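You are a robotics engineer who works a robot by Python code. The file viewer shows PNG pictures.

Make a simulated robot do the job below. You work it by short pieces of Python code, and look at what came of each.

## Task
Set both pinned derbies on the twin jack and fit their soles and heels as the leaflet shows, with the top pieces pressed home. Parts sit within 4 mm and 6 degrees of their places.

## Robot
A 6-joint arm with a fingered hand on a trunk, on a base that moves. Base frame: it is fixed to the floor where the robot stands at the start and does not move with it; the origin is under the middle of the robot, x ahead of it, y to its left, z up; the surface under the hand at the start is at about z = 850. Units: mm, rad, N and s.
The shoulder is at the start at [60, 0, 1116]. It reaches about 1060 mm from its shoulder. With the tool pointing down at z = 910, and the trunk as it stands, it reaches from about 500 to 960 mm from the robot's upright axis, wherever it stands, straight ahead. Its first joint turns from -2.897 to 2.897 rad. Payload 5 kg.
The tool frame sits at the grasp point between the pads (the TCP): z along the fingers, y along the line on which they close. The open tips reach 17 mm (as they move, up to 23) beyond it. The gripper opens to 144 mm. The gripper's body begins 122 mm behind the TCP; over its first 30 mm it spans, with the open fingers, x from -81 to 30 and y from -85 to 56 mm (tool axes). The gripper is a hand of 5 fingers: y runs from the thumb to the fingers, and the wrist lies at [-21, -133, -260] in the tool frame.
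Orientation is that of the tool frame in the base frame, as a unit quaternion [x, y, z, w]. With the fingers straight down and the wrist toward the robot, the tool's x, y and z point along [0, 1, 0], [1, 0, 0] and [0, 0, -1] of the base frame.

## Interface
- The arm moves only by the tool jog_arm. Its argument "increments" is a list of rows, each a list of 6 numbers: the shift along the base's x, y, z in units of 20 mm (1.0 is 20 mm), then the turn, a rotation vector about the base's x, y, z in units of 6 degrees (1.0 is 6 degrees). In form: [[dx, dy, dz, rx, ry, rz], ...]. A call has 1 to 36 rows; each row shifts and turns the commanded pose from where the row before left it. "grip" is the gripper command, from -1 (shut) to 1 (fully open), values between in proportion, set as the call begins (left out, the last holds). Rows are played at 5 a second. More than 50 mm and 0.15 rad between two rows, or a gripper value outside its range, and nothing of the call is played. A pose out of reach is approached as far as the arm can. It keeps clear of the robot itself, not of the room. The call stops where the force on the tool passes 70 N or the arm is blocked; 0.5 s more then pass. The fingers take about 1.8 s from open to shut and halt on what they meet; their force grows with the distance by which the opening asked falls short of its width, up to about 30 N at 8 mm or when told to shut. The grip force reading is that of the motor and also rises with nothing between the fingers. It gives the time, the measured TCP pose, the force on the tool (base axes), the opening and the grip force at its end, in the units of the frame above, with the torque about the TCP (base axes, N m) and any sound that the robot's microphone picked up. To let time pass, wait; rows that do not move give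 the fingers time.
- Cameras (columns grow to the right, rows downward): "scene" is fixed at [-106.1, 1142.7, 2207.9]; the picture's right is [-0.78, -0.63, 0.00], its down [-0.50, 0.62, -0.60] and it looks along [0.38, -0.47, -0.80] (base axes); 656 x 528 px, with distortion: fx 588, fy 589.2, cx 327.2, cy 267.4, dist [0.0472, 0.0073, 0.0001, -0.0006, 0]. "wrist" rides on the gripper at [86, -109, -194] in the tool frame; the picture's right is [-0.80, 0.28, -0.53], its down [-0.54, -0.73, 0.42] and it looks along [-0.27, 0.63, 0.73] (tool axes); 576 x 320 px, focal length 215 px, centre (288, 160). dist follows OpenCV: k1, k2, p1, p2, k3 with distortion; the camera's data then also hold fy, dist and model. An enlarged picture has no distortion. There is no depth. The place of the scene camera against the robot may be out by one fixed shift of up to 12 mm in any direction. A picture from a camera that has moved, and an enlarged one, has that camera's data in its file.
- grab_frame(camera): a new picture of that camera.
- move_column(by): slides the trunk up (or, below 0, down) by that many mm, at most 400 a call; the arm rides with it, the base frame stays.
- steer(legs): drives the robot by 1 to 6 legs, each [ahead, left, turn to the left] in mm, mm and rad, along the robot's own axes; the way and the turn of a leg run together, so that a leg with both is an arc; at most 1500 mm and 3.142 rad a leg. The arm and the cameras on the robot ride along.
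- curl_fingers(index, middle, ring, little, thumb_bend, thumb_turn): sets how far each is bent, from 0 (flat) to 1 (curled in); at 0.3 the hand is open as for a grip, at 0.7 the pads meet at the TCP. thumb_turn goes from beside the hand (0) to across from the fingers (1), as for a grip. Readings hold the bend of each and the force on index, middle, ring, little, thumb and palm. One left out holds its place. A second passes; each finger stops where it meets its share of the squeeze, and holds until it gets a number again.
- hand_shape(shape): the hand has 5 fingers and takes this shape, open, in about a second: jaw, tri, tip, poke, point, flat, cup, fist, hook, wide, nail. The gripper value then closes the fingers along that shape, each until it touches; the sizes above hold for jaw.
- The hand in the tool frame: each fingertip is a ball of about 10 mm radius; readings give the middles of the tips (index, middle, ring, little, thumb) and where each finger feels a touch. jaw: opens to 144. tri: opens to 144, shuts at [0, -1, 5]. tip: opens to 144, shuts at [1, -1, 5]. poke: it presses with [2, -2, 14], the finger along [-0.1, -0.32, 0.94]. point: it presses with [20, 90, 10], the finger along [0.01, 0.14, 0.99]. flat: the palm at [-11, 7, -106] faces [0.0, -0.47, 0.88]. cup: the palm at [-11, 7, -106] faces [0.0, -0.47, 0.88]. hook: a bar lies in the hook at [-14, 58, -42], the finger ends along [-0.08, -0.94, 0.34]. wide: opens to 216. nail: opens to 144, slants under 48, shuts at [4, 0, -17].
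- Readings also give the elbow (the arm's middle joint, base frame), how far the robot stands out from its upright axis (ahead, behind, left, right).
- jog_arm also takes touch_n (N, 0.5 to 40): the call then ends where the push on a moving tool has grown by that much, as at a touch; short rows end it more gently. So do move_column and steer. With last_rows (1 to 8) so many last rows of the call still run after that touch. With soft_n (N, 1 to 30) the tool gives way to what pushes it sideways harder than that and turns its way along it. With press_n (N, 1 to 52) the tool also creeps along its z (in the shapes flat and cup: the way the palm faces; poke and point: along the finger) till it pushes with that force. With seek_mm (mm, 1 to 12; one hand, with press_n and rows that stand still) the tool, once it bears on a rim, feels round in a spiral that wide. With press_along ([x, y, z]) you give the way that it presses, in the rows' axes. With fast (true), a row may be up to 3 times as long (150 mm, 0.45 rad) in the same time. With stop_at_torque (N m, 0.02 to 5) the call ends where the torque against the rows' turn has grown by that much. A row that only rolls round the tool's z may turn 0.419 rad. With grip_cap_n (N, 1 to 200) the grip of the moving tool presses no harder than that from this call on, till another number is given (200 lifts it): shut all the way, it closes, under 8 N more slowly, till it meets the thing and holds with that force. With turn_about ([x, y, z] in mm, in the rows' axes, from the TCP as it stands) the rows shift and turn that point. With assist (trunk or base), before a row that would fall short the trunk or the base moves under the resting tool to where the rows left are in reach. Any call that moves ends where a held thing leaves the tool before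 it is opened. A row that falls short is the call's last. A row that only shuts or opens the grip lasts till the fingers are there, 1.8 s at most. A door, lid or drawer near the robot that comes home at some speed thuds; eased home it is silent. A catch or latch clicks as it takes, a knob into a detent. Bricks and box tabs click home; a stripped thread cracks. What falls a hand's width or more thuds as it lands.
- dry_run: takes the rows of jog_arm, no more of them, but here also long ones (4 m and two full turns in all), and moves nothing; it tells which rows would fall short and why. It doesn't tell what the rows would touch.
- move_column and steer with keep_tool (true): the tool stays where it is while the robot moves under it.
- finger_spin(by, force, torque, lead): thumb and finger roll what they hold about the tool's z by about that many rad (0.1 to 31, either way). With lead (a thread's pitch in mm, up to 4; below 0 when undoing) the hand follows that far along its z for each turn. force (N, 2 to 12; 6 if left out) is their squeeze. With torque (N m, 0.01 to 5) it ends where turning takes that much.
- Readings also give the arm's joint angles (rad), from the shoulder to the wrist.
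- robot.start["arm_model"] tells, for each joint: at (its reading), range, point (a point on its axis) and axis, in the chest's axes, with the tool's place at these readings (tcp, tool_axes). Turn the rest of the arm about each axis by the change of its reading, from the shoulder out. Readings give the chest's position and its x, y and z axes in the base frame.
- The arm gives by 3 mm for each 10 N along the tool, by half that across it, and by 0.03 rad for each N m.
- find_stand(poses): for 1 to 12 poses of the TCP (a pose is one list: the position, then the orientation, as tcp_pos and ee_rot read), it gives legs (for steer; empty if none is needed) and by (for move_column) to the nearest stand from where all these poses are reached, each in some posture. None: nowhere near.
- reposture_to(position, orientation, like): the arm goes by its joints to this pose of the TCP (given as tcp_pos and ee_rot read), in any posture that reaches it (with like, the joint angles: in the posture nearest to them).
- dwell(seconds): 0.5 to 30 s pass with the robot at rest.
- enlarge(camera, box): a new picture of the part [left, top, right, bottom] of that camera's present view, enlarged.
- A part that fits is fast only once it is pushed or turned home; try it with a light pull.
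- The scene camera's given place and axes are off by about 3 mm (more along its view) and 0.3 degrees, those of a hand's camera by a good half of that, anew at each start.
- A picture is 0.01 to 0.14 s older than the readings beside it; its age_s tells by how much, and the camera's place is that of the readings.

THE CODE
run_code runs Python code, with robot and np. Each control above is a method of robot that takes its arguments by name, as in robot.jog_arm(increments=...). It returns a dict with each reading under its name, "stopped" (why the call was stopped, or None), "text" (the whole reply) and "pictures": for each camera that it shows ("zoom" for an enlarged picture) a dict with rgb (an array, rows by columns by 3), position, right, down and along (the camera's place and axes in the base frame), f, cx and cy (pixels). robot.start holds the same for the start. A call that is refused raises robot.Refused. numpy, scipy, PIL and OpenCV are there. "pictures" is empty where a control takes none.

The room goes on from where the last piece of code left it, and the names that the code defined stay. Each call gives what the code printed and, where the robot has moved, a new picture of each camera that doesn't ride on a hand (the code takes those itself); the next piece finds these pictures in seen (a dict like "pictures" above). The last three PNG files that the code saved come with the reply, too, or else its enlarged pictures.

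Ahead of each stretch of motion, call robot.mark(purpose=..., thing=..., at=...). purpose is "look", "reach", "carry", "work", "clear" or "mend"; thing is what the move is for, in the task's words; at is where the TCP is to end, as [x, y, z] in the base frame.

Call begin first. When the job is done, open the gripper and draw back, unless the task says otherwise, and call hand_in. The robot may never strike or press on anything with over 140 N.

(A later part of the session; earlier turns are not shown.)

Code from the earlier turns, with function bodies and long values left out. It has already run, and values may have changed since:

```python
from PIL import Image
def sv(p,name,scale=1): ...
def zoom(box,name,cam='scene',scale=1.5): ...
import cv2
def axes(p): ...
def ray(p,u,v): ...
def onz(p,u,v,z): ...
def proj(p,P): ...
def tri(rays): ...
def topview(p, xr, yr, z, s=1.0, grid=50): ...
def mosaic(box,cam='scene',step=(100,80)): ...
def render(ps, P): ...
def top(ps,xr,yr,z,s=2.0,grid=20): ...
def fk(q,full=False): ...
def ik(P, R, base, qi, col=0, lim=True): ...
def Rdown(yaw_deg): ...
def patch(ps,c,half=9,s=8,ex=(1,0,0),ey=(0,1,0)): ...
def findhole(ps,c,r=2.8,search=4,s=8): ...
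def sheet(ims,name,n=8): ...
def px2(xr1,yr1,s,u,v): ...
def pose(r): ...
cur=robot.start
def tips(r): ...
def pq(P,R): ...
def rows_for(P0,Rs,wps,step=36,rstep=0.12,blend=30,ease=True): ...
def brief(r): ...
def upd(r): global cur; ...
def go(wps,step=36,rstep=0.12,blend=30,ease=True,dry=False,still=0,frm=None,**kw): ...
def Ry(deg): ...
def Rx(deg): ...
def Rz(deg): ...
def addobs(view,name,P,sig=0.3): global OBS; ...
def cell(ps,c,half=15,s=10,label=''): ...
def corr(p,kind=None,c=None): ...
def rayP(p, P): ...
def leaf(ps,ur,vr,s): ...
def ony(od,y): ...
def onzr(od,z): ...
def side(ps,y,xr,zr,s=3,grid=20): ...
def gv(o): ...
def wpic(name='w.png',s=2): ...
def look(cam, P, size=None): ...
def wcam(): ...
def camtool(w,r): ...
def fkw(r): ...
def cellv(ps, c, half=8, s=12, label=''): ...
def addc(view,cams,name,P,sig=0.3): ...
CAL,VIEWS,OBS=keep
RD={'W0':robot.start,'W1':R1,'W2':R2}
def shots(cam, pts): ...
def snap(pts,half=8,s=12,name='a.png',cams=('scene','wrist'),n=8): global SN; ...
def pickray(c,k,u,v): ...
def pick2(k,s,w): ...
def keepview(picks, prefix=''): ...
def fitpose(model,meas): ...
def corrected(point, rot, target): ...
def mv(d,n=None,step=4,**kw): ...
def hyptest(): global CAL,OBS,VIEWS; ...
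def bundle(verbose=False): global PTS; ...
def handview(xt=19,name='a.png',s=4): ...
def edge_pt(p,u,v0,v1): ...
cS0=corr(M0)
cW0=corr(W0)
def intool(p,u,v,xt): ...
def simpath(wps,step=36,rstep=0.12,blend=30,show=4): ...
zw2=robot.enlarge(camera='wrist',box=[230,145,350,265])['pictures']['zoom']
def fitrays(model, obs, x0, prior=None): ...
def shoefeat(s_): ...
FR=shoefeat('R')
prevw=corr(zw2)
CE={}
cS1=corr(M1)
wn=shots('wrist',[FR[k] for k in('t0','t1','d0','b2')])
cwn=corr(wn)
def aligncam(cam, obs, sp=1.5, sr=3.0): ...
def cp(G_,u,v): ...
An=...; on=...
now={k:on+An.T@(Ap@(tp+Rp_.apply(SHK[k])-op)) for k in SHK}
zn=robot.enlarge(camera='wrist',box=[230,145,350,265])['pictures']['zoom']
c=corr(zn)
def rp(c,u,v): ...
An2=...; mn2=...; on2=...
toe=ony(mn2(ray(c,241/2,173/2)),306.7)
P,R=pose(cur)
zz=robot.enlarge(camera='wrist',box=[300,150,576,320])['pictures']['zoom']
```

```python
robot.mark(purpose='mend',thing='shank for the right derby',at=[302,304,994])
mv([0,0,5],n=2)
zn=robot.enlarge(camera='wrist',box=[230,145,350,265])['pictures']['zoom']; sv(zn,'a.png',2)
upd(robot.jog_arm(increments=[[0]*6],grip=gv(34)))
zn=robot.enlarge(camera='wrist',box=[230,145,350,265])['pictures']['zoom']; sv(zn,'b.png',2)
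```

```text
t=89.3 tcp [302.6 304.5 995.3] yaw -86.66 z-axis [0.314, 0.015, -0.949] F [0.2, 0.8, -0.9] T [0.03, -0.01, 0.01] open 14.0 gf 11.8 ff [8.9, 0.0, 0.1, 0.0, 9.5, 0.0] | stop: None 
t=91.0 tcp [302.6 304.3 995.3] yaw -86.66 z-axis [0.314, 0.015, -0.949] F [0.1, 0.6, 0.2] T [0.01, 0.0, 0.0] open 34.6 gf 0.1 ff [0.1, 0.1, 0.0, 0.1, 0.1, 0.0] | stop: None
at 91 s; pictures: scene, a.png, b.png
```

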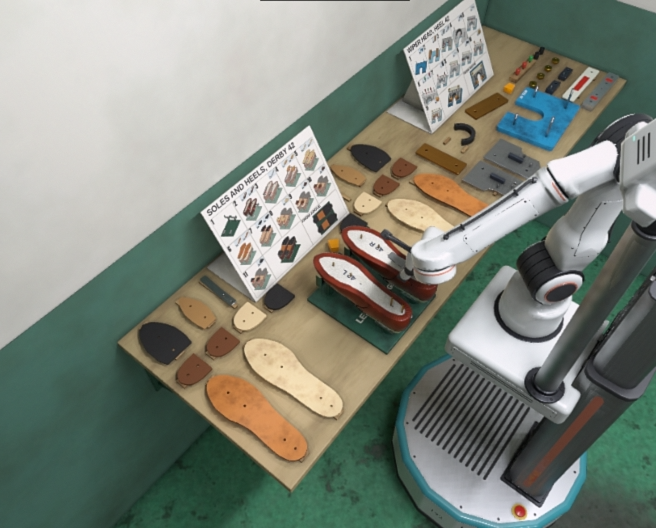

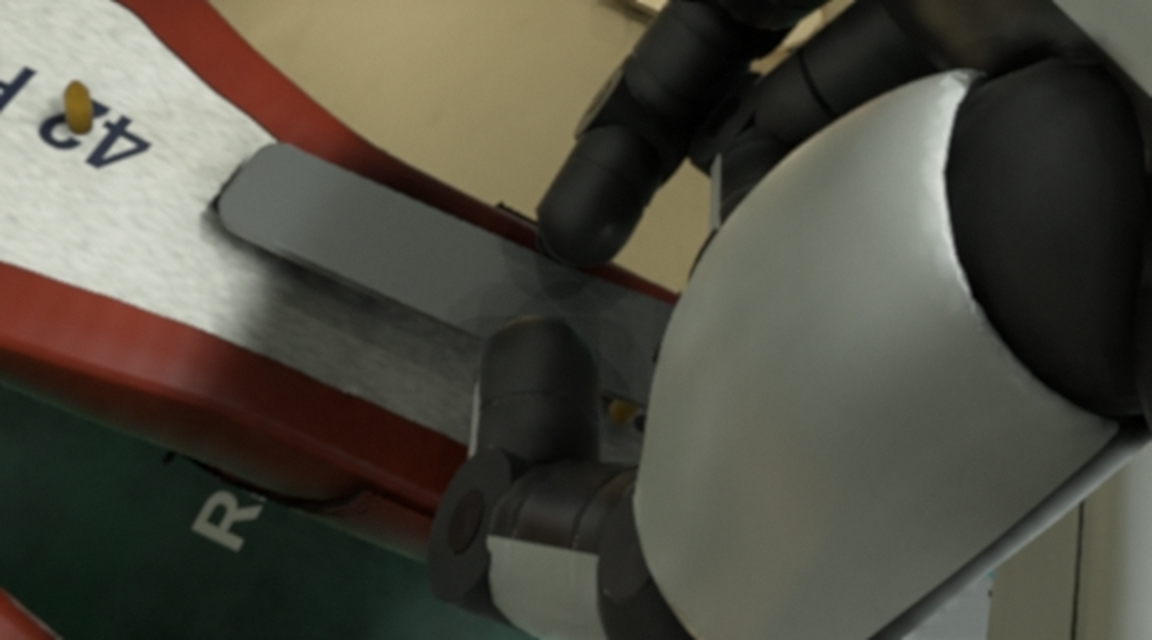

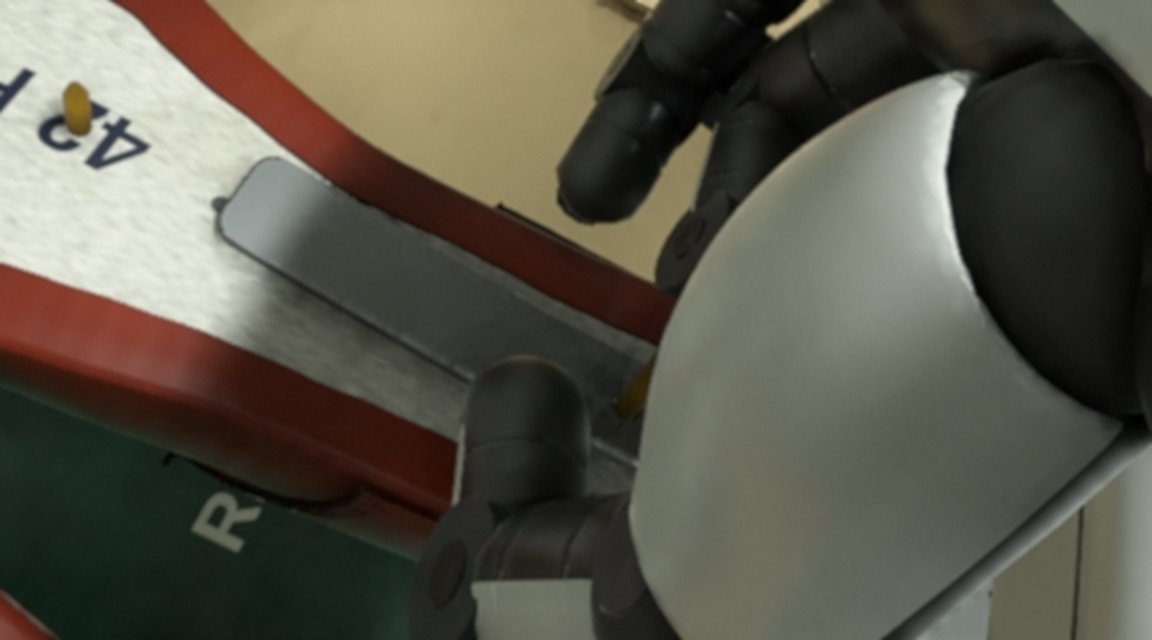

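```python
robot.mark(purpose='clear',thing='shank on the right derby',at=[400,330,1060])
RBt=Rx(-20)@Rdown(-94)
P,R=pose(cur)
go([(P+[0,0,35],R),((400,330,1060),RBt)],step=30,blend=15)
robot.mark(purpose='reach',thing='shank for the left derby',at=[715,630,865])
upd(robot.steer(legs=[[34,278,0.003]])); print(cur['robot x, y, heading'],cur['stands out'])
sv(look('scene',(300,306,990),0.9),'a.png',1.5)
```

```text
t=92.8 tcp [ 398.8  329.6 1057.6] yaw -94.15 z-axis [-0.006, -0.343, -0.939] F [0.4, 0.2, 0.7] T [0.01, 0.0, 0.01] open 35.1 gf 0.0 ff [0.1, 0.0, 0.1, 0.0, 0.0, 0.0] | stop: None 
t=94.8 tcp [ 432.3  606.7 1057.6] yaw -94.20 z-axis [-0.002, -0.347, -0.938] F [0.6, 0.1, -0.3] T [0.02, -0.01, 0.01] open 35.1 gf 0.0 ff [0.0, 0.0, 0.0, 0.0, 0.0, 0.0] | stop: None 
[-16.6, 483.8, -0.002] [566.0, 319.0, 397.0, 319.0]
at 95 s; pictures: scene, a.png
```

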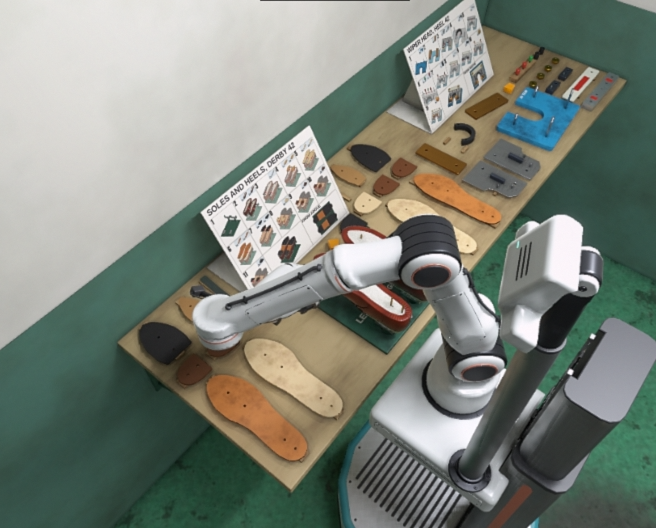

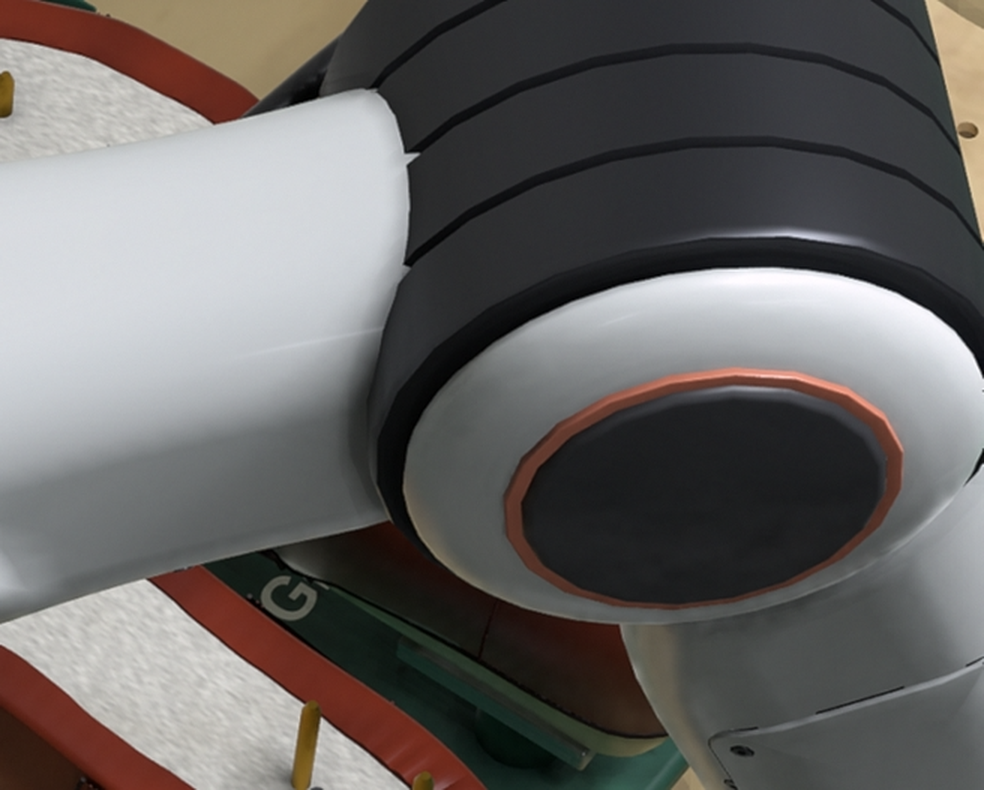

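```python
upd(robot.curl_fingers(index=0.47,middle=0.47,thumb_bend=0.78,thumb_turn=1.0)); print(cur['fingertips'],cur['bend'])
w=wpic()
```

```text
t=96.8 tcp [ 432.4  607.7 1057.1] yaw -94.20 z-axis [-0.002, -0.347, -0.938] F [-0.5, 0.1, -0.1] T [-0.01, 0.0, 0.0] open 4.5 gf 0.1 ff [0.0, 0.0, 0.1, 0.0, 0.1, 0.0] | stop: None 
[[7.7, 28.9, -6.8], [-13.9, 2.6, -45.2], [-35.5, -10.3, -78.0], [-50.6, -10.4, -87.9], [12.0, 11.9, -17.5]] [0.66, 0.84, 0.95, 0.96, 0.74, 1.0]
at 97 s; pictures: scene, w.png
```

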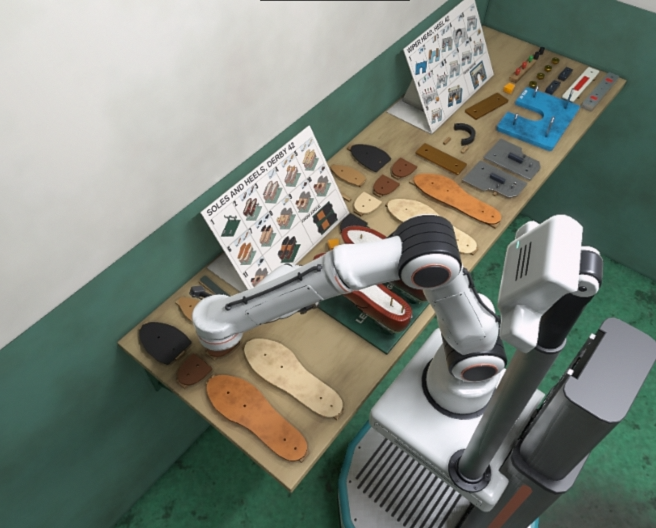

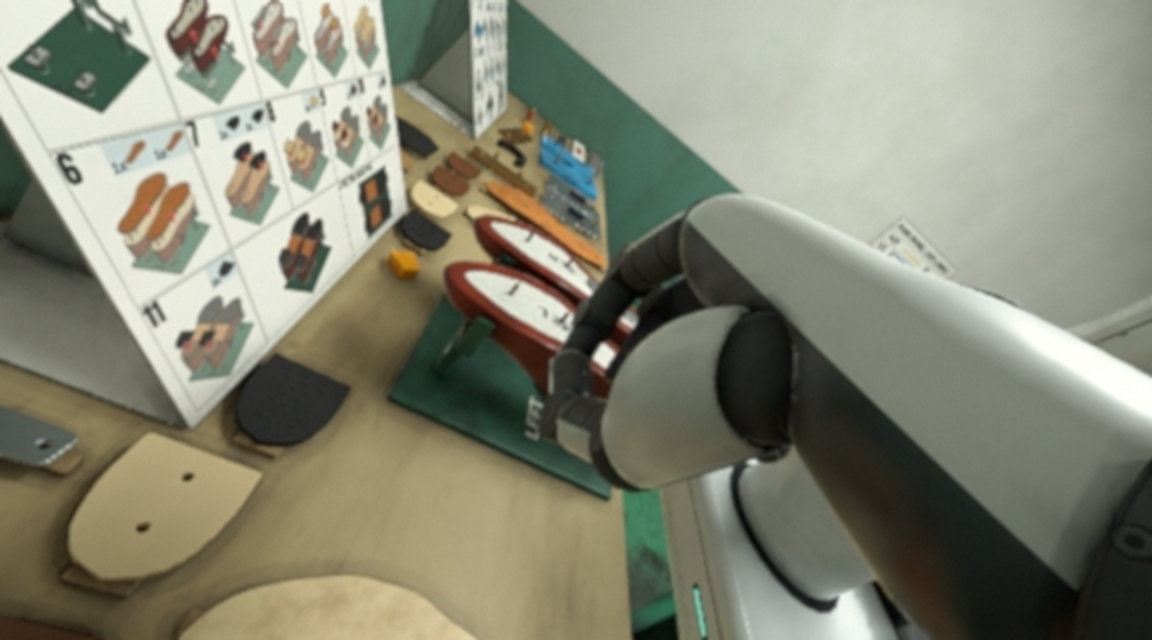

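```python
print(cur['text'])
upd(robot.dwell(seconds=0.5)); print(cur['fingertips'],cur['bend'])
```

```text
clock: 96.8
tcp_pos: [432.4, 607.7, 1057.1]
ee_rot: [0.984, -0.034, 0.005, 0.176]
wrist_force: [-0.5, 0.1, -0.1]
mean force: [-0.05, 0.09, 0.01]
torque: [-0.01, 0.0, 0.0]
opening: 4.5
grasp_force: 0.1
shape: fingers
bend: [0.66, 0.84, 0.95, 0.96, 0.74, 1.0]
finger forces: [0.0, 0.0, 0.1, 0.0, 0.1, 0.0]
fingertips: [[7.7, 28.9, -6.8], [-13.9, 2.6, -45.2], [-35.5, -10.3, -78.0], [-50.6, -10.4, -87.9], [12.0, 11.9, -17.5]]
joint angles: [-0.73, 0.297, 0.0, 1.838, -1.45, 2.227, 1.712]
elbow: [147.6, 578.1, 1444.3]
trunk travel left (down, up): [-525.0, 65.0]
robot x, y, heading: [-16.6, 483.9, -0.002]
stands out: [566.0, 319.0, 398.0, 319.0]
chest position: [-18.4, 484.5, 1115.2]
chest axes: [[1.0, -0.0019, -0.0007], [0.0019, 1.0, -0.0012], [0.0007, 0.0012, 1.0]]
t=97.3 tcp [ 432.4  607.8 1057.1] yaw -94.20 z-axis [-0.002, -0.347, -0.938] F [0.0, 0.0, -0.2] T [0.0, 0.02, 0.0] open 6.0 gf 0.0 ff [0.0, 0.1, 0.0, 0.0, 0.0, 0.0] | stop: None 
[[8.2, 32.2, -4.7], [-13.9, 7.6, -38.9], [-35.5, -10.3, -78.0], [-50.6, -10.4, -87.9], [11.3, 14.4, -16.6]] [0.63, 0.81, 0.95, 0.96, 0.78, 1.0]
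at 97 s; pictures: scene
```

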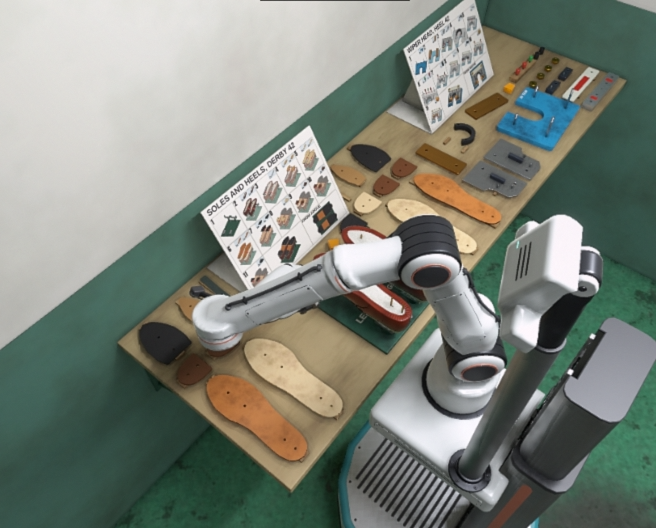

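```python
wp=[((560,660,1020),RBt),((680,668,945),RBt)]
simpath(wp+[((712,637,868),RBt)],step=25)
go(wp,step=22); print(cur['fingertips'],cur['bend'])
w=wpic()
```

```text
0 [ 443.53  612.35 1053.87] [-0.73  0.33  0.    1.8  -1.46  2.24  1.71] 0.0
4 [ 532.54  648.76 1027.99] [-0.68  0.6   0.    1.47 -1.52  2.27  1.6 ] 0.0
8 [618.3  663.89 983.56] [-0.62  0.88  0.    1.11 -1.6   2.31  1.48] 0.0
12 [689.38 658.5  921.72] [-0.56  1.19  0.    0.7  -1.68  2.36  1.34] 0.0
15 [712. 637. 868.] [-0.52  1.32  0.    0.58 -1.66  2.29  1.37] 0.0
max joint step 0.12198462506562424
t=100.6 tcp [679.3 666.7 944.3] yaw -94.41 z-axis [-0.005, -0.345, -0.939] F [0.4, 0.0, -0.3] T [-0.01, -0.02, 0.02] open 27.0 gf 0.1 ff [0.1, 0.1, 0.0, 0.1, 0.0, 0.0] | stop: None 
[[9.2, 50.8, 6.2], [-15.2, 32.9, -11.9], [-35.5, -10.3, -78.0], [-50.6, -10.4, -87.9], [4.9, 10.4, -4.7]] [0.47, 0.65, 0.95, 0.96, 0.78, 1.0]
at 101 s; pictures: scene, w.png
```

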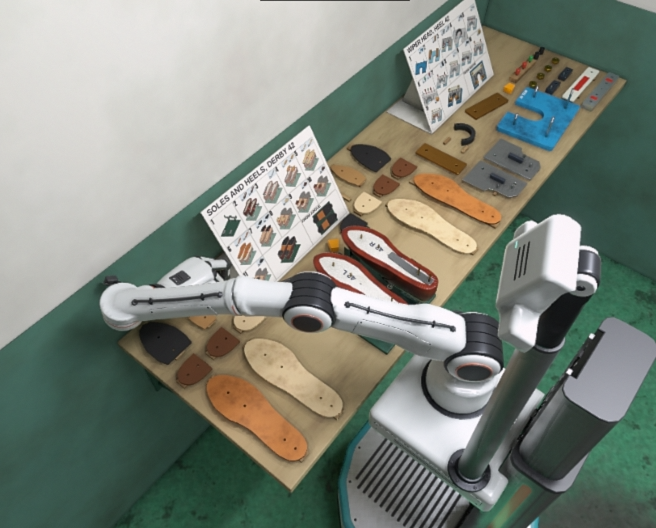

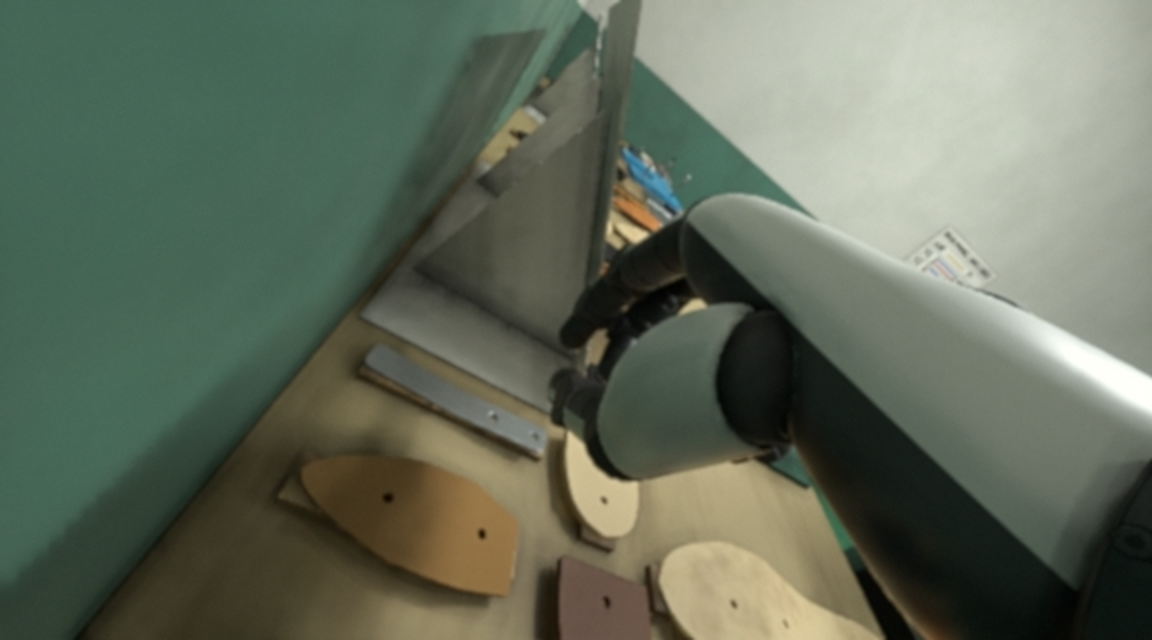

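```python
print(cur['stands out'],w['position'])
WS=mosaic([160,150,300,260],'wrist'); cWS=corr(WS)
Image.fromarray(np.hstack([top(cWS,(635,800),(590,690),863,6,10),top(cS0,(635,800),(590,690),863,6,10)])).save('a.png')
ims=[]
for k in ('fillL0','fillL1','crL1','b1L0'):
    Q,im=findhole(cWS if k[0]=='f' else corr(shots('wrist',[PTS[k]])),PTS[k],r=3.15,search=4); ims.append(im); print(k,Q-PTS[k])
sheet(ims,'b.png')
upd(robot.curl_fingers(index=0.455,middle=0.455,thumb_bend=0.75)); print(cur['fingertips'],cur['bend'])
```

```text
[813.0, 319.0, 458.0, 319.0] [ 774.9  831.4 1092. ]
fillL0 [0.12 3.38 0.  ]
fillL1 [0.   3.25 0.  ]
crL1 [0.   3.38 0.  ]
b1L0 [0.12 3.5  0.  ]
t=101.9 tcp [679.4 667.1 944.2] yaw -94.19 z-axis [-0.002, -0.345, -0.939] F [0.0, -0.1, 0.1] T [-0.04, -0.02, 0.01] open 38.6 gf 0.1 ff [0.1, 0.0, 0.0, 0.0, 0.0, 0.2] | stop: None 
[[8.6, 55.5, 5.8], [-15.1, 41.3, -3.7], [-35.5, -10.3, -78.0], [-50.6, -10.4, -87.9], [3.1, 2.0, -0.7]] [0.45, 0.56, 0.95, 0.96, 0.76, 1.0]
at 102 s; pictures: scene, a.png, b.png
```

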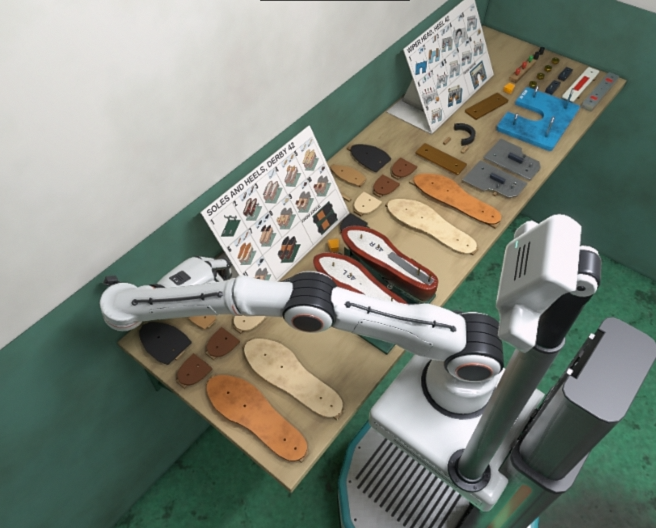

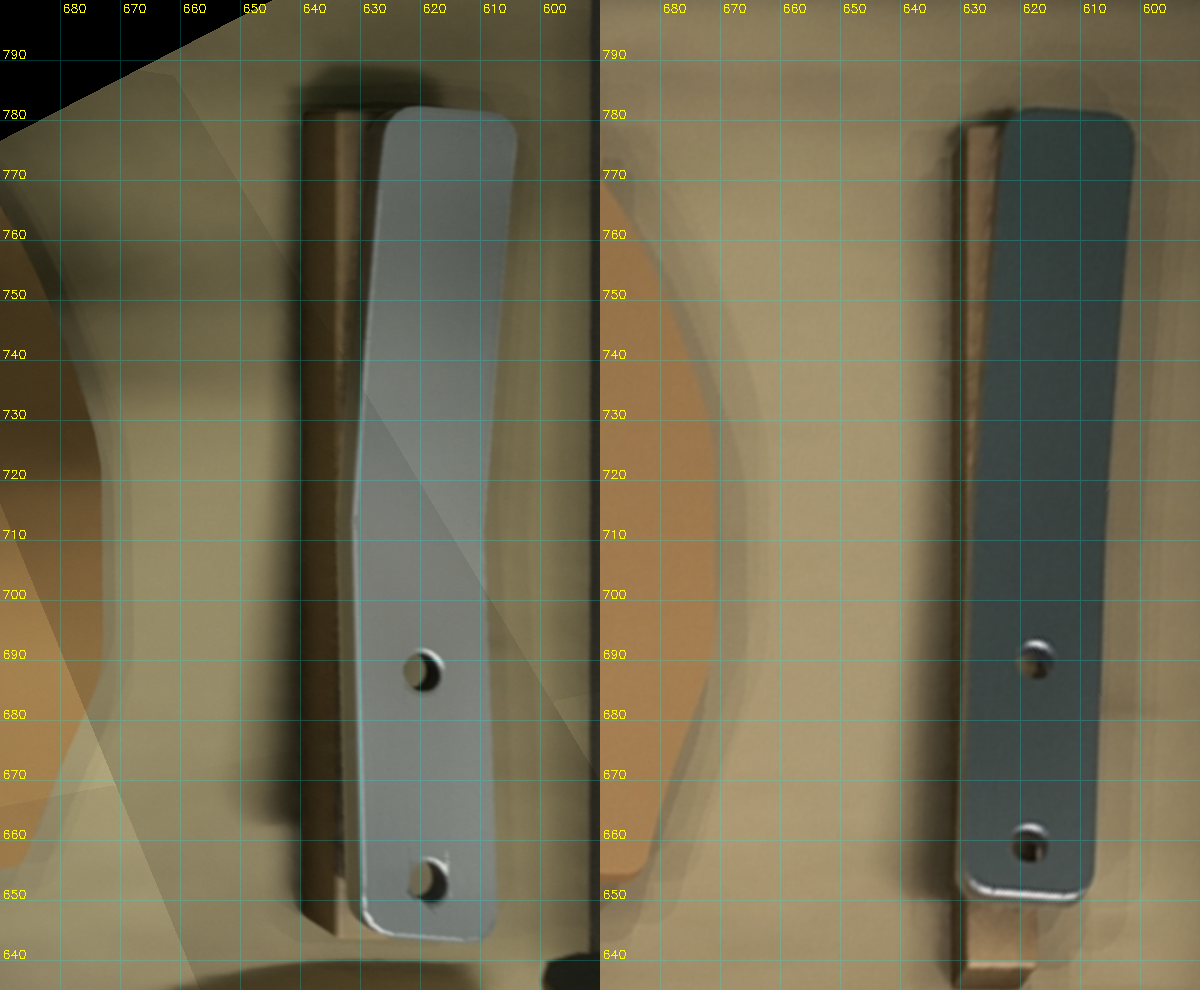

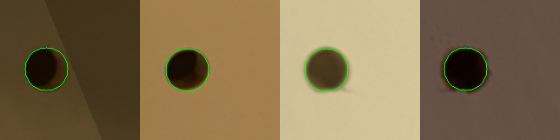

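```python
VIEWS['WS']=WS; RD['WS']=cur
for k in ('fillL0','fillL1','crL1','b1L0','crL0'):
    c=cWS if k[0]=='f' else corr(shots('wrist',[PTS[k]]))
    if k=='crL0': continue
    Q,im=findhole(c,PTS[k],r=3.15,search=5); addc('WS',c,k,Q,0.3)
for k in ('midL0','midL1'):
    c=corr(shots('wrist',[PTS[k]])); Q,im=findhole(c,PTS[k],r=3.15,search=6); print(k,Q-PTS[k]); addc('WS',c,k,Q,0.3)
addc('WS',cWS,'shk2',(688.2,619.4,863),0.3); addc('WS',cWS,'shk3',(653.3,618.6,863),0.3)
addc('S',cS0,'shk2',(690.0,617.4,863),0.3); addc('S',cS0,'shk3',(659.4,618.4,863),0.3)
addc('W0',cW0,'shk2',(688.3,617.7,866),0.3); addc('W0',cW0,'shk3',(657.8,622.5,866),0.3)
# the two views over the right derby
VIEWS['Wp']=[zw2]; VIEWS['Wn']=wn
for k,uv in {'t1':(490,317)}.items(): addc('Wp',prevw,'R'+k,cp(CE['p',k],*uv),0.3)
for k,uv in {'b1':(682,314),'d0':(883,312),'b2':(1088,299),'d1':(1284,301)}.items():
    addc('Wp',prevw,'R'+k,cp(CE['p',k],*uv),0.3); addc('S',cS1,'R'+k,FR[k],0.3)
for k,uv in {'t0':(95,497),'t1':(483,497),'b1':(676,498),'d0':(873,496)}.items(): addc('Wn',cwn,'R'+k,cp(CE['n',k],*uv),0.3)
bundle()
for k in ['shk2','shk3','fillL0','fillL1','crL0','crR0','Lt3','Lt2','Lt0','Rt3','Rt2','Rt0','Rd0']: print(k,PTS[k])
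```

```text
midL0 [0.12 2.38 0.  ]
midL1 [0.38 2.62 0.  ]
S [ 2.61  7.73 -5.43  2.78  0.58 -2.3 ] W [ 1.45  1.2   0.76  1.42 -0.88  2.18]
views [[ 0.04  0.91 -0.34  1.22 -0.19  0.16]
 [-0.14  0.07  0.51 -0.18  0.32 -0.08]
 [ 0.16 -0.57  0.09 -0.41 -0.15 -0.06]
 [-0.3   0.24 -0.2   0.14  0.25  0.05]]
rms 0.30262723958118454 []
shk2 [689.15 619.63 863.87]
shk3 [656.42 622.18 867.6 ]
fillL0 [735.12 701.54 864.71]
fillL1 [678.89 701.54 864.26]
crL0 [589.24 612.07 864.24]
crR0 [588.79  81.72 864.9 ]
Lt3 [ 244.31  426.9  1012.44]
Lt2 [ 277.45  426.92 1012.41]
Lt0 [ 459.74  426.81 1004.81]
Rt3 [ 244.11  306.68 1012.91]
Rt2 [ 277.19  306.91 1012.84]
Rt0 [ 459.42  307.94 1004.89]
Rd0 [371.33 307.48 986.45]
at 102 s; pictures: 410_zoom.png, 411_zoom.png, 412_zoom.png
```

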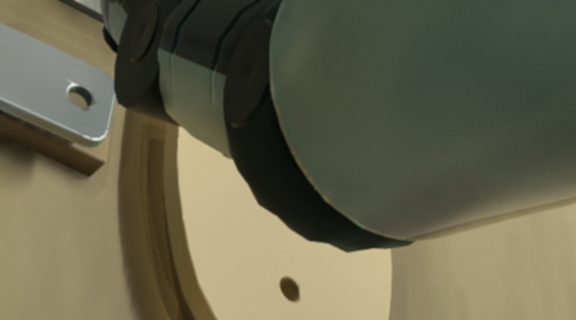

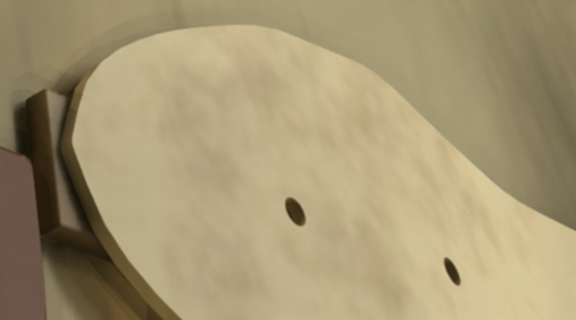

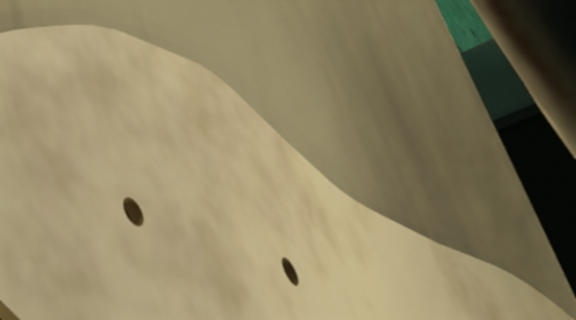

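```python
zn=robot.enlarge(camera='wrist',box=[245,140,345,240])['pictures']['zoom']; c=corr(zn); P,R=pose(cur)
im=cv2.resize(zn['rgb'],None,fx=2,fy=2,interpolation=cv2.INTER_CUBIC); im=np.clip(im.astype(float)*1.6,0,255).astype(np.uint8)
Pc=zn['position']-R@np.array([86.3,-108.4,-193.6])
for t_ in np.array(cur['fingertips'])[[0,1,4]]:
    Q=Pc+R@t_; u,v=proj(c,Q)[0]; cv2.circle(im,(int(2*u),int(2*v)),int(2*10*c['f']/np.linalg.norm(Q-c['position'])),(0,255,0),1)
Image.fromarray(im).save('a.png')
zs=look('scene',P+[0,0,30],0.9); sv(zs,'b.png',1.5)
```

```text
at 102 s; pictures: a.png, b.png
```

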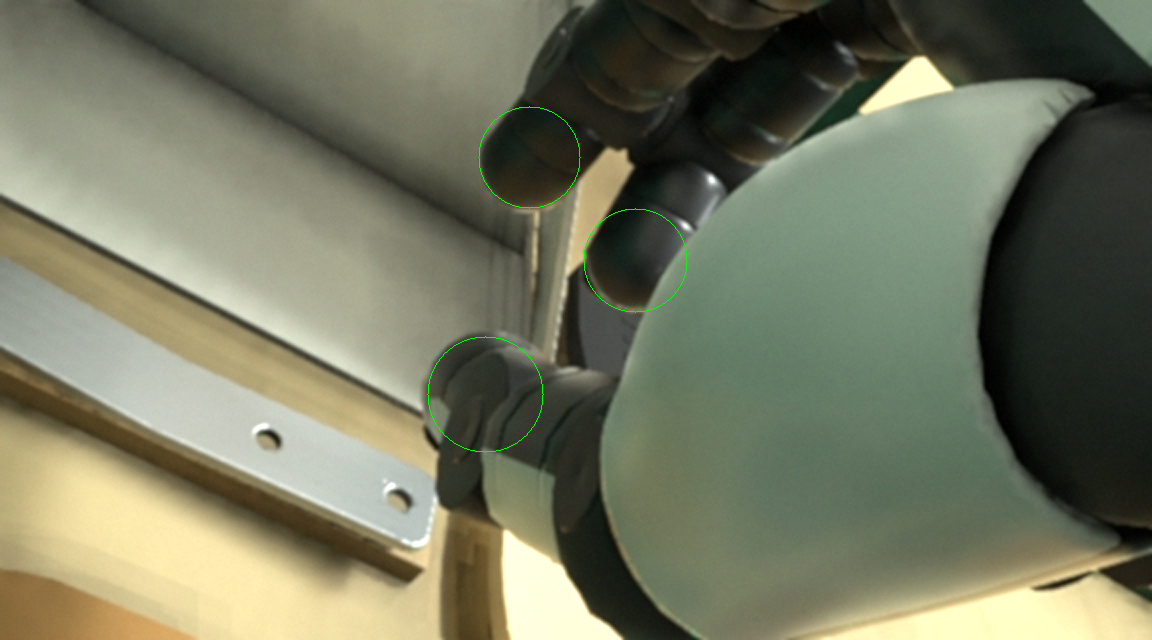

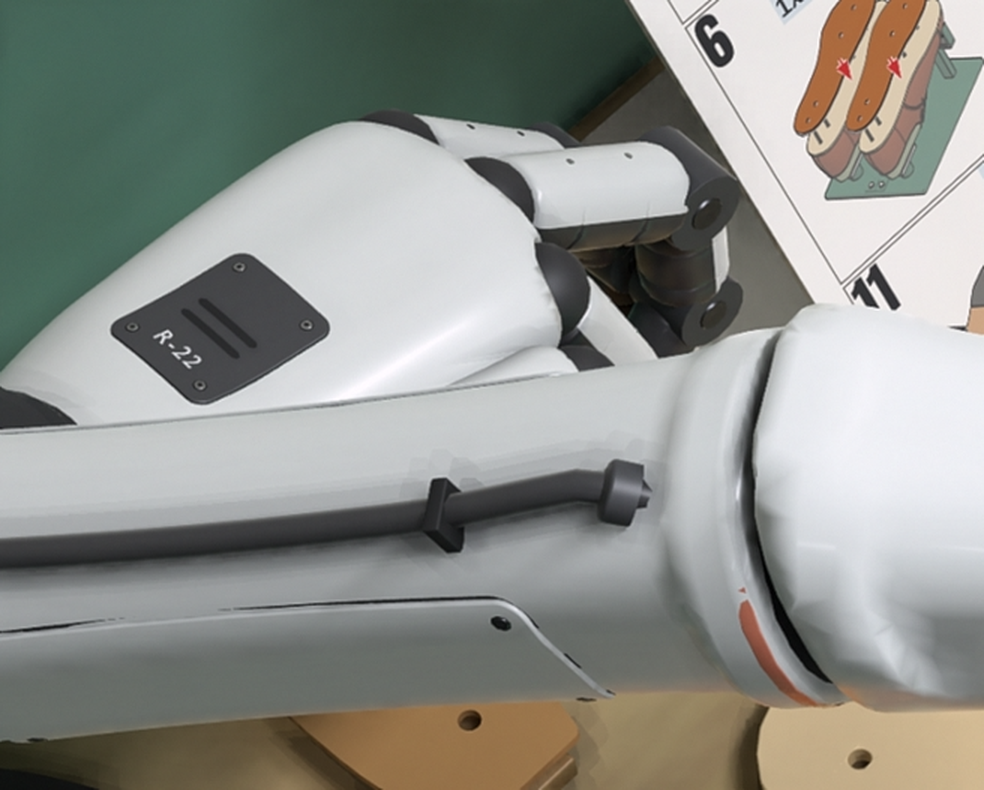

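```python
RS=Rx(-8.5)@Rdown(-89)
GS=np.array([701.5,642.3,862.2])-RS@np.array([3.1,2.0,-0.7]); print(GS)
wp=[(GS+[0,16,45],RS),(GS+[0,14,21],RS),(GS+[0,0,16],RS)]
simpath(wp+[(GS,RS)],step=12,rstep=0.05,blend=5)
go(wp,step=12,rstep=0.05,blend=5,still=1); print(cur['fingertips'],cur.get('touch'),cur['stands out'])
def wz(name='a.png',box=[200,130,350,250],gain=1.3,circ=True):
    zn=robot.enlarge(camera='wrist',box=box)['pictures']['zoom']; c=corr(zn); P,R=pose(cur)
    im=cv2.resize(zn['rgb'],None,fx=2,fy=2,interpolation=cv2.INTER_CUBIC); im=np.clip(im.astype(float)*gain,0,255).astype(np.uint8)
    Image.fromarray(im).save(name); Pc=zn['position']-R@np.array([86.3,-108.4,-193.6]); print('tcp by camera',Pc); return c,Pc
c,Pc=wz(); P,R=pose(cur); print('tips',np.array(cur['fingertips'])[[0,1,4]]@R.T+Pc)
Image.fromarray(top(c,(660,800),(570,690),862,6,10)).save('b.png')
```

```text
[698.37 644.12 861.22]
0 [681.33 666.39 940.33] [-0.57  1.13  0.    0.75 -1.66  2.35  1.34] 0.0
4 [696.74 660.71 909.39] [-0.51  1.05  0.    0.9  -1.36  2.01  1.52] 0.0
8 [698.37 645.57 876.4 ] [-0.49  1.05  0.    0.97 -1.3   1.89  1.6 ] 0.0
10 [698.37 644.12 861.22] [-0.49  1.07  0.    0.97 -1.28  1.87  1.63] 0.0
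max joint step 0.09393926437998568
t=104.4 tcp [697.7 644.3 877.5] yaw -88.94 z-axis [-0.003, -0.146, -0.989] F [0.4, 0.2, 0.0] T [0.0, -0.02, -0.02] open 37.8 gf 0.0 ff [0.0, 0.0, 0.1, 0.0, 0.1, 0.1] | stop: None 
[[8.6, 55.5, 5.8], [-16.2, 54.4, 5.1], [-35.5, -10.3, -78.0], [-50.6, -10.4, -87.9], [3.1, 3.9, 0.3]] None [819.0, 319.0, 383.0, 319.0]
tcp by camera [698.17 644.45 878.21]
tips [[707.77 588.85 880.51]
 [682.96 589.6  881.17]
 [701.34 640.6  878.46]]
at 104 s; pictures: scene, a.png, b.png
```

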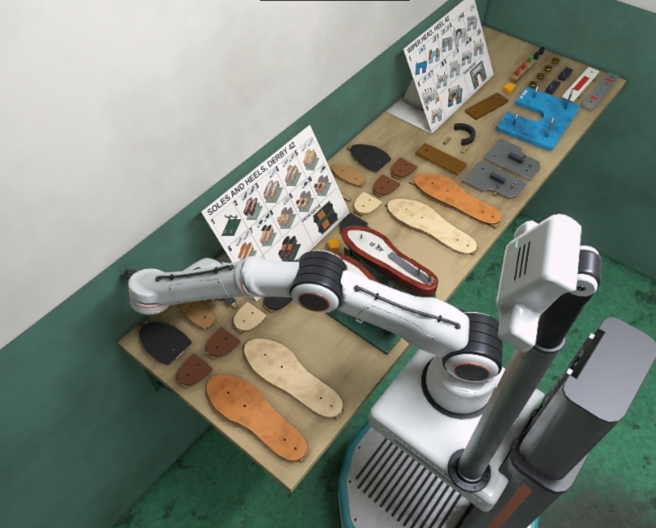

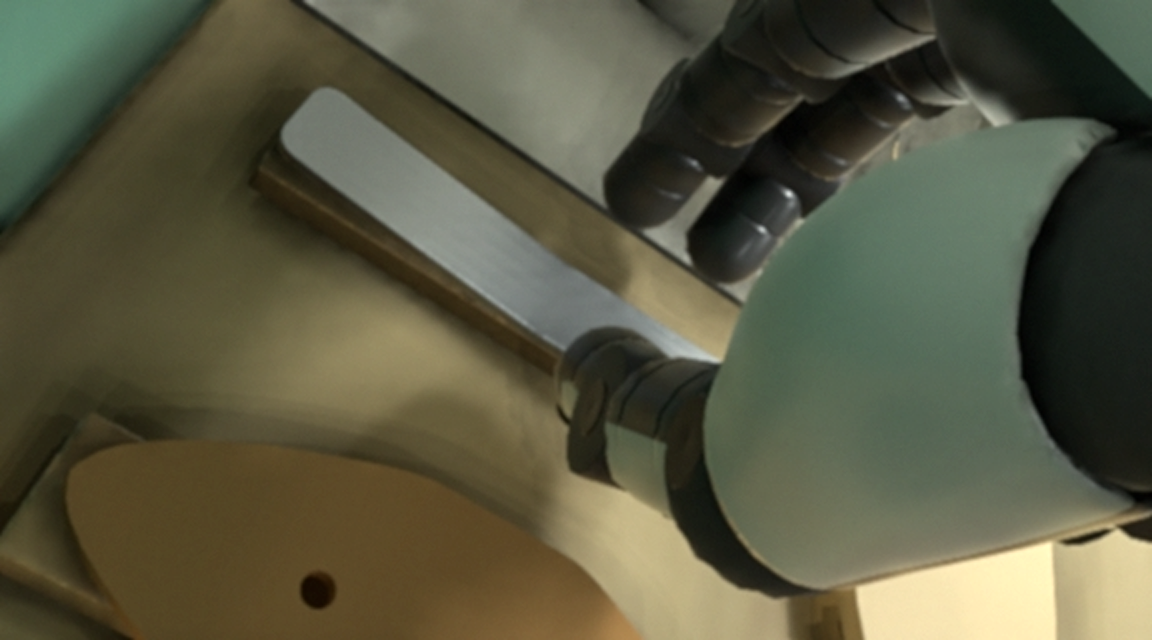

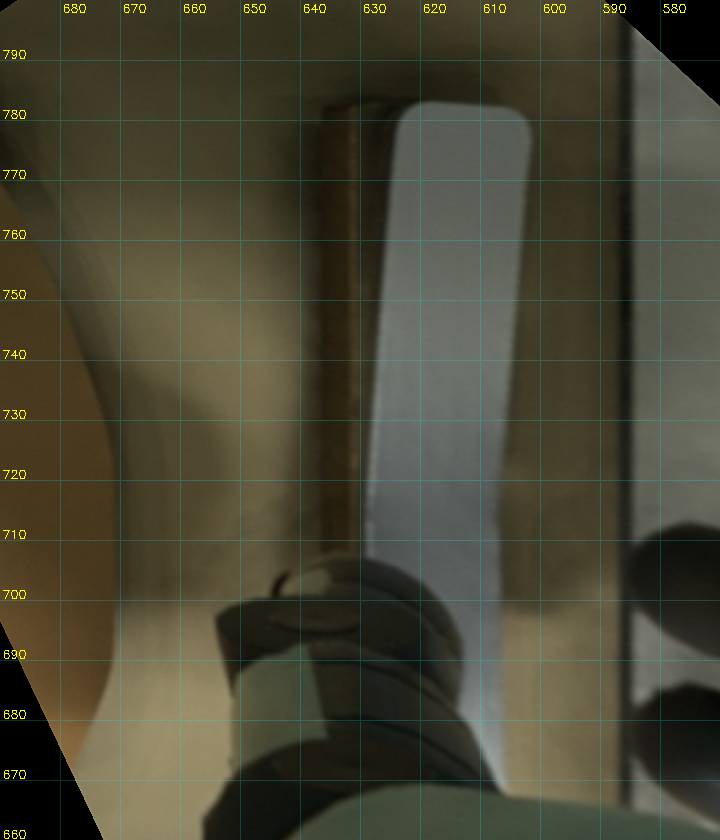

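```python
mv([0,1.5,-16.2],step=5,touch_n=2.5); print(cur.get('touch'))
upd(robot.curl_fingers(index=0.58,middle=0.58,thumb_bend=0.785)); print(cur['fingertips'],cur['bend'],cur.get('touch'))
c,Pc=wz()
```

```text
t=106.0 tcp [698.2 646.8 863.1] yaw -88.94 z-axis [-0.003, -0.146, -0.989] F [-0.7, -0.5, 2.4] T [0.02, 0.0, -0.01] open 40.7 gf 0.5 ff [0.1, 0.0, 0.1, 0.0, 1.7, 0.0] | stop: stopped in row 4: the force on the tool changed by as much as was asked; the commanded pose now lies on the row's line, as far along as the tool got 
[None, None, None, None, [8.8, -1.8, 12.7]]
t=107.2 tcp [698.4 646.8 863.4] yaw -88.94 z-axis [-0.003, -0.148, -0.989] F [0.9, 0.1, 2.6] T [-0.02, -0.02, 0.01] open 19.6 gf 6.2 ff [3.0, 2.7, 0.0, 0.1, 6.2, 0.1] | stop: None 
[[10.4, 44.0, 5.9], [-16.5, 43.2, 5.5], [-35.5, -10.3, -78.0], [-50.6, -10.4, -87.9], [4.8, 11.3, -6.1]] [0.51, 0.51, 0.95, 0.96, 0.79, 1.0] [[9.4, 35.1, 6.8], [-15.9, 35.5, 7.9], None, None, [-0.2, 13.1, 6.1]]
tcp by camera [697.88 646.6  864.78]
at 107 s; pictures: scene, a.png
```

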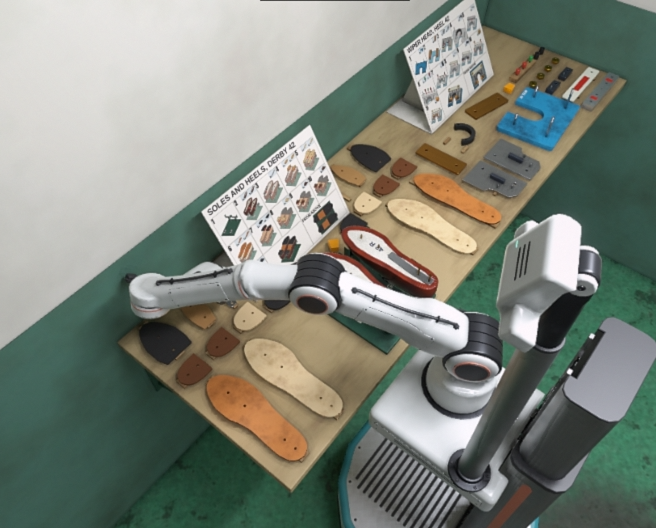

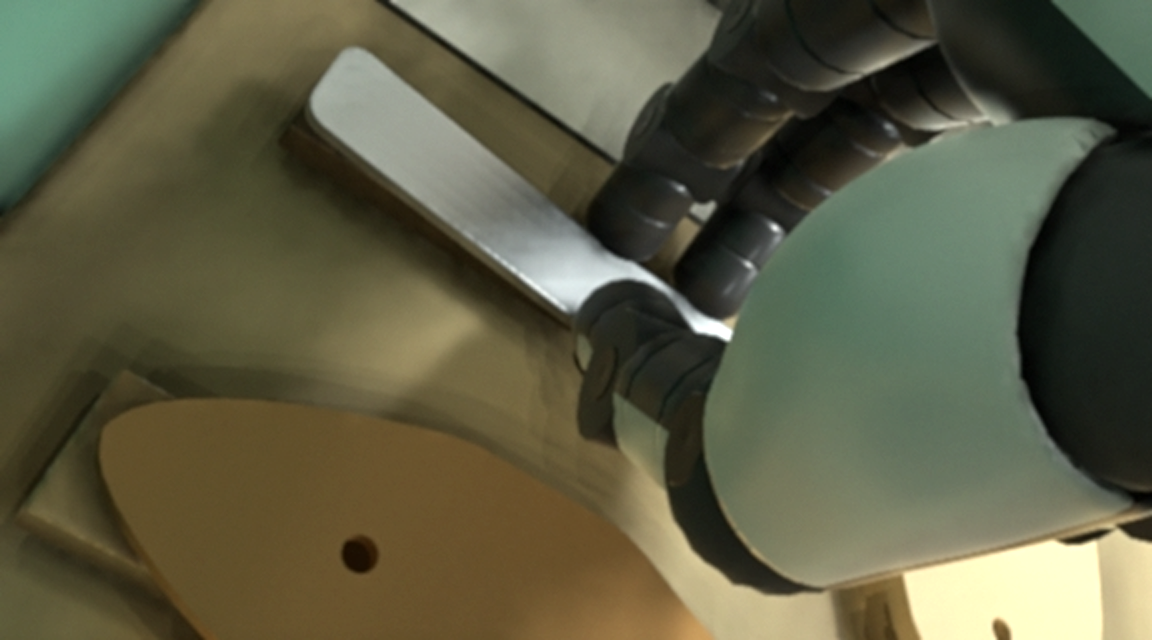

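```python
robot.mark(purpose='carry',thing='shank for the left derby',at=[290,452,990])
P,R=pose(cur)
go([(P+[0,1,10],R),(P+[0,14,20],R)],step=7,blend=3,ease=False,still=1); print(cur['fingertips'],cur['bend'],cur.get('touch'))
c,Pc=wz()
```

```text
t=108.3 tcp [698.9 650.2 874.3] yaw -88.94 z-axis [-0.003, -0.146, -0.989] F [-0.3, 0.6, -0.4] T [0.02, 0.01, -0.02] open 15.4 gf 0.1 ff [0.1, 0.1, 0.0, 0.0, 0.1, 0.0] | stop: stopped in row 4: the held thing left the tool; the commanded pose is now the measured one 
[[10.5, 38.8, 6.4], [-16.8, 39.1, 6.0], [-35.5, -10.3, -78.0], [-50.8, -10.8, -87.0], [5.0, 9.9, -4.2]] [0.54, 0.54, 0.95, 0.96, 0.78, 1.0] None
tcp by camera [698.17 651.05 875.61]
at 108 s; pictures: scene, a.png
```

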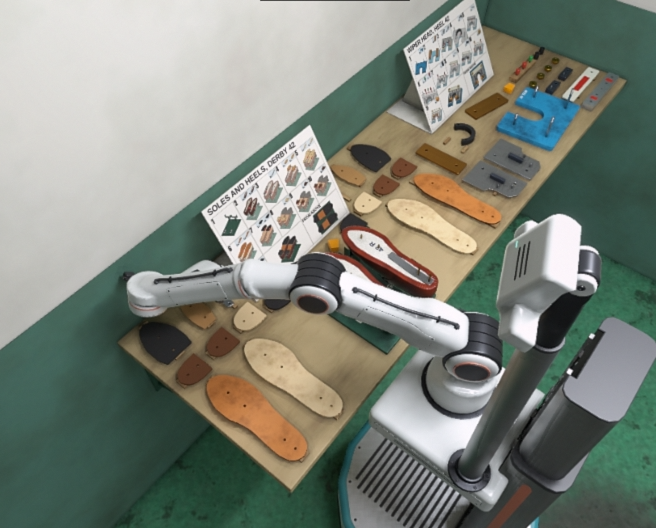

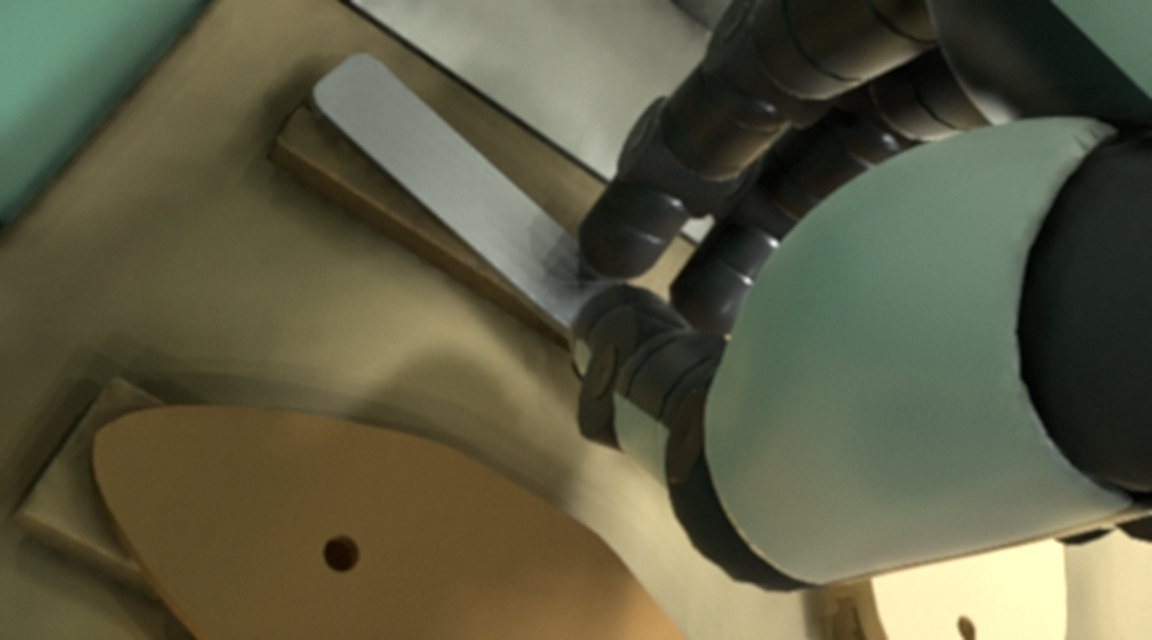

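```python
Image.fromarray(top(c,(660,800),(570,690),862,6,10)).save('b.png')
zs=look('scene',(700,620,862),0.8); sv(zs,'a.png',1.5)
```

```text
at 108 s; pictures: b.png, a.png
```

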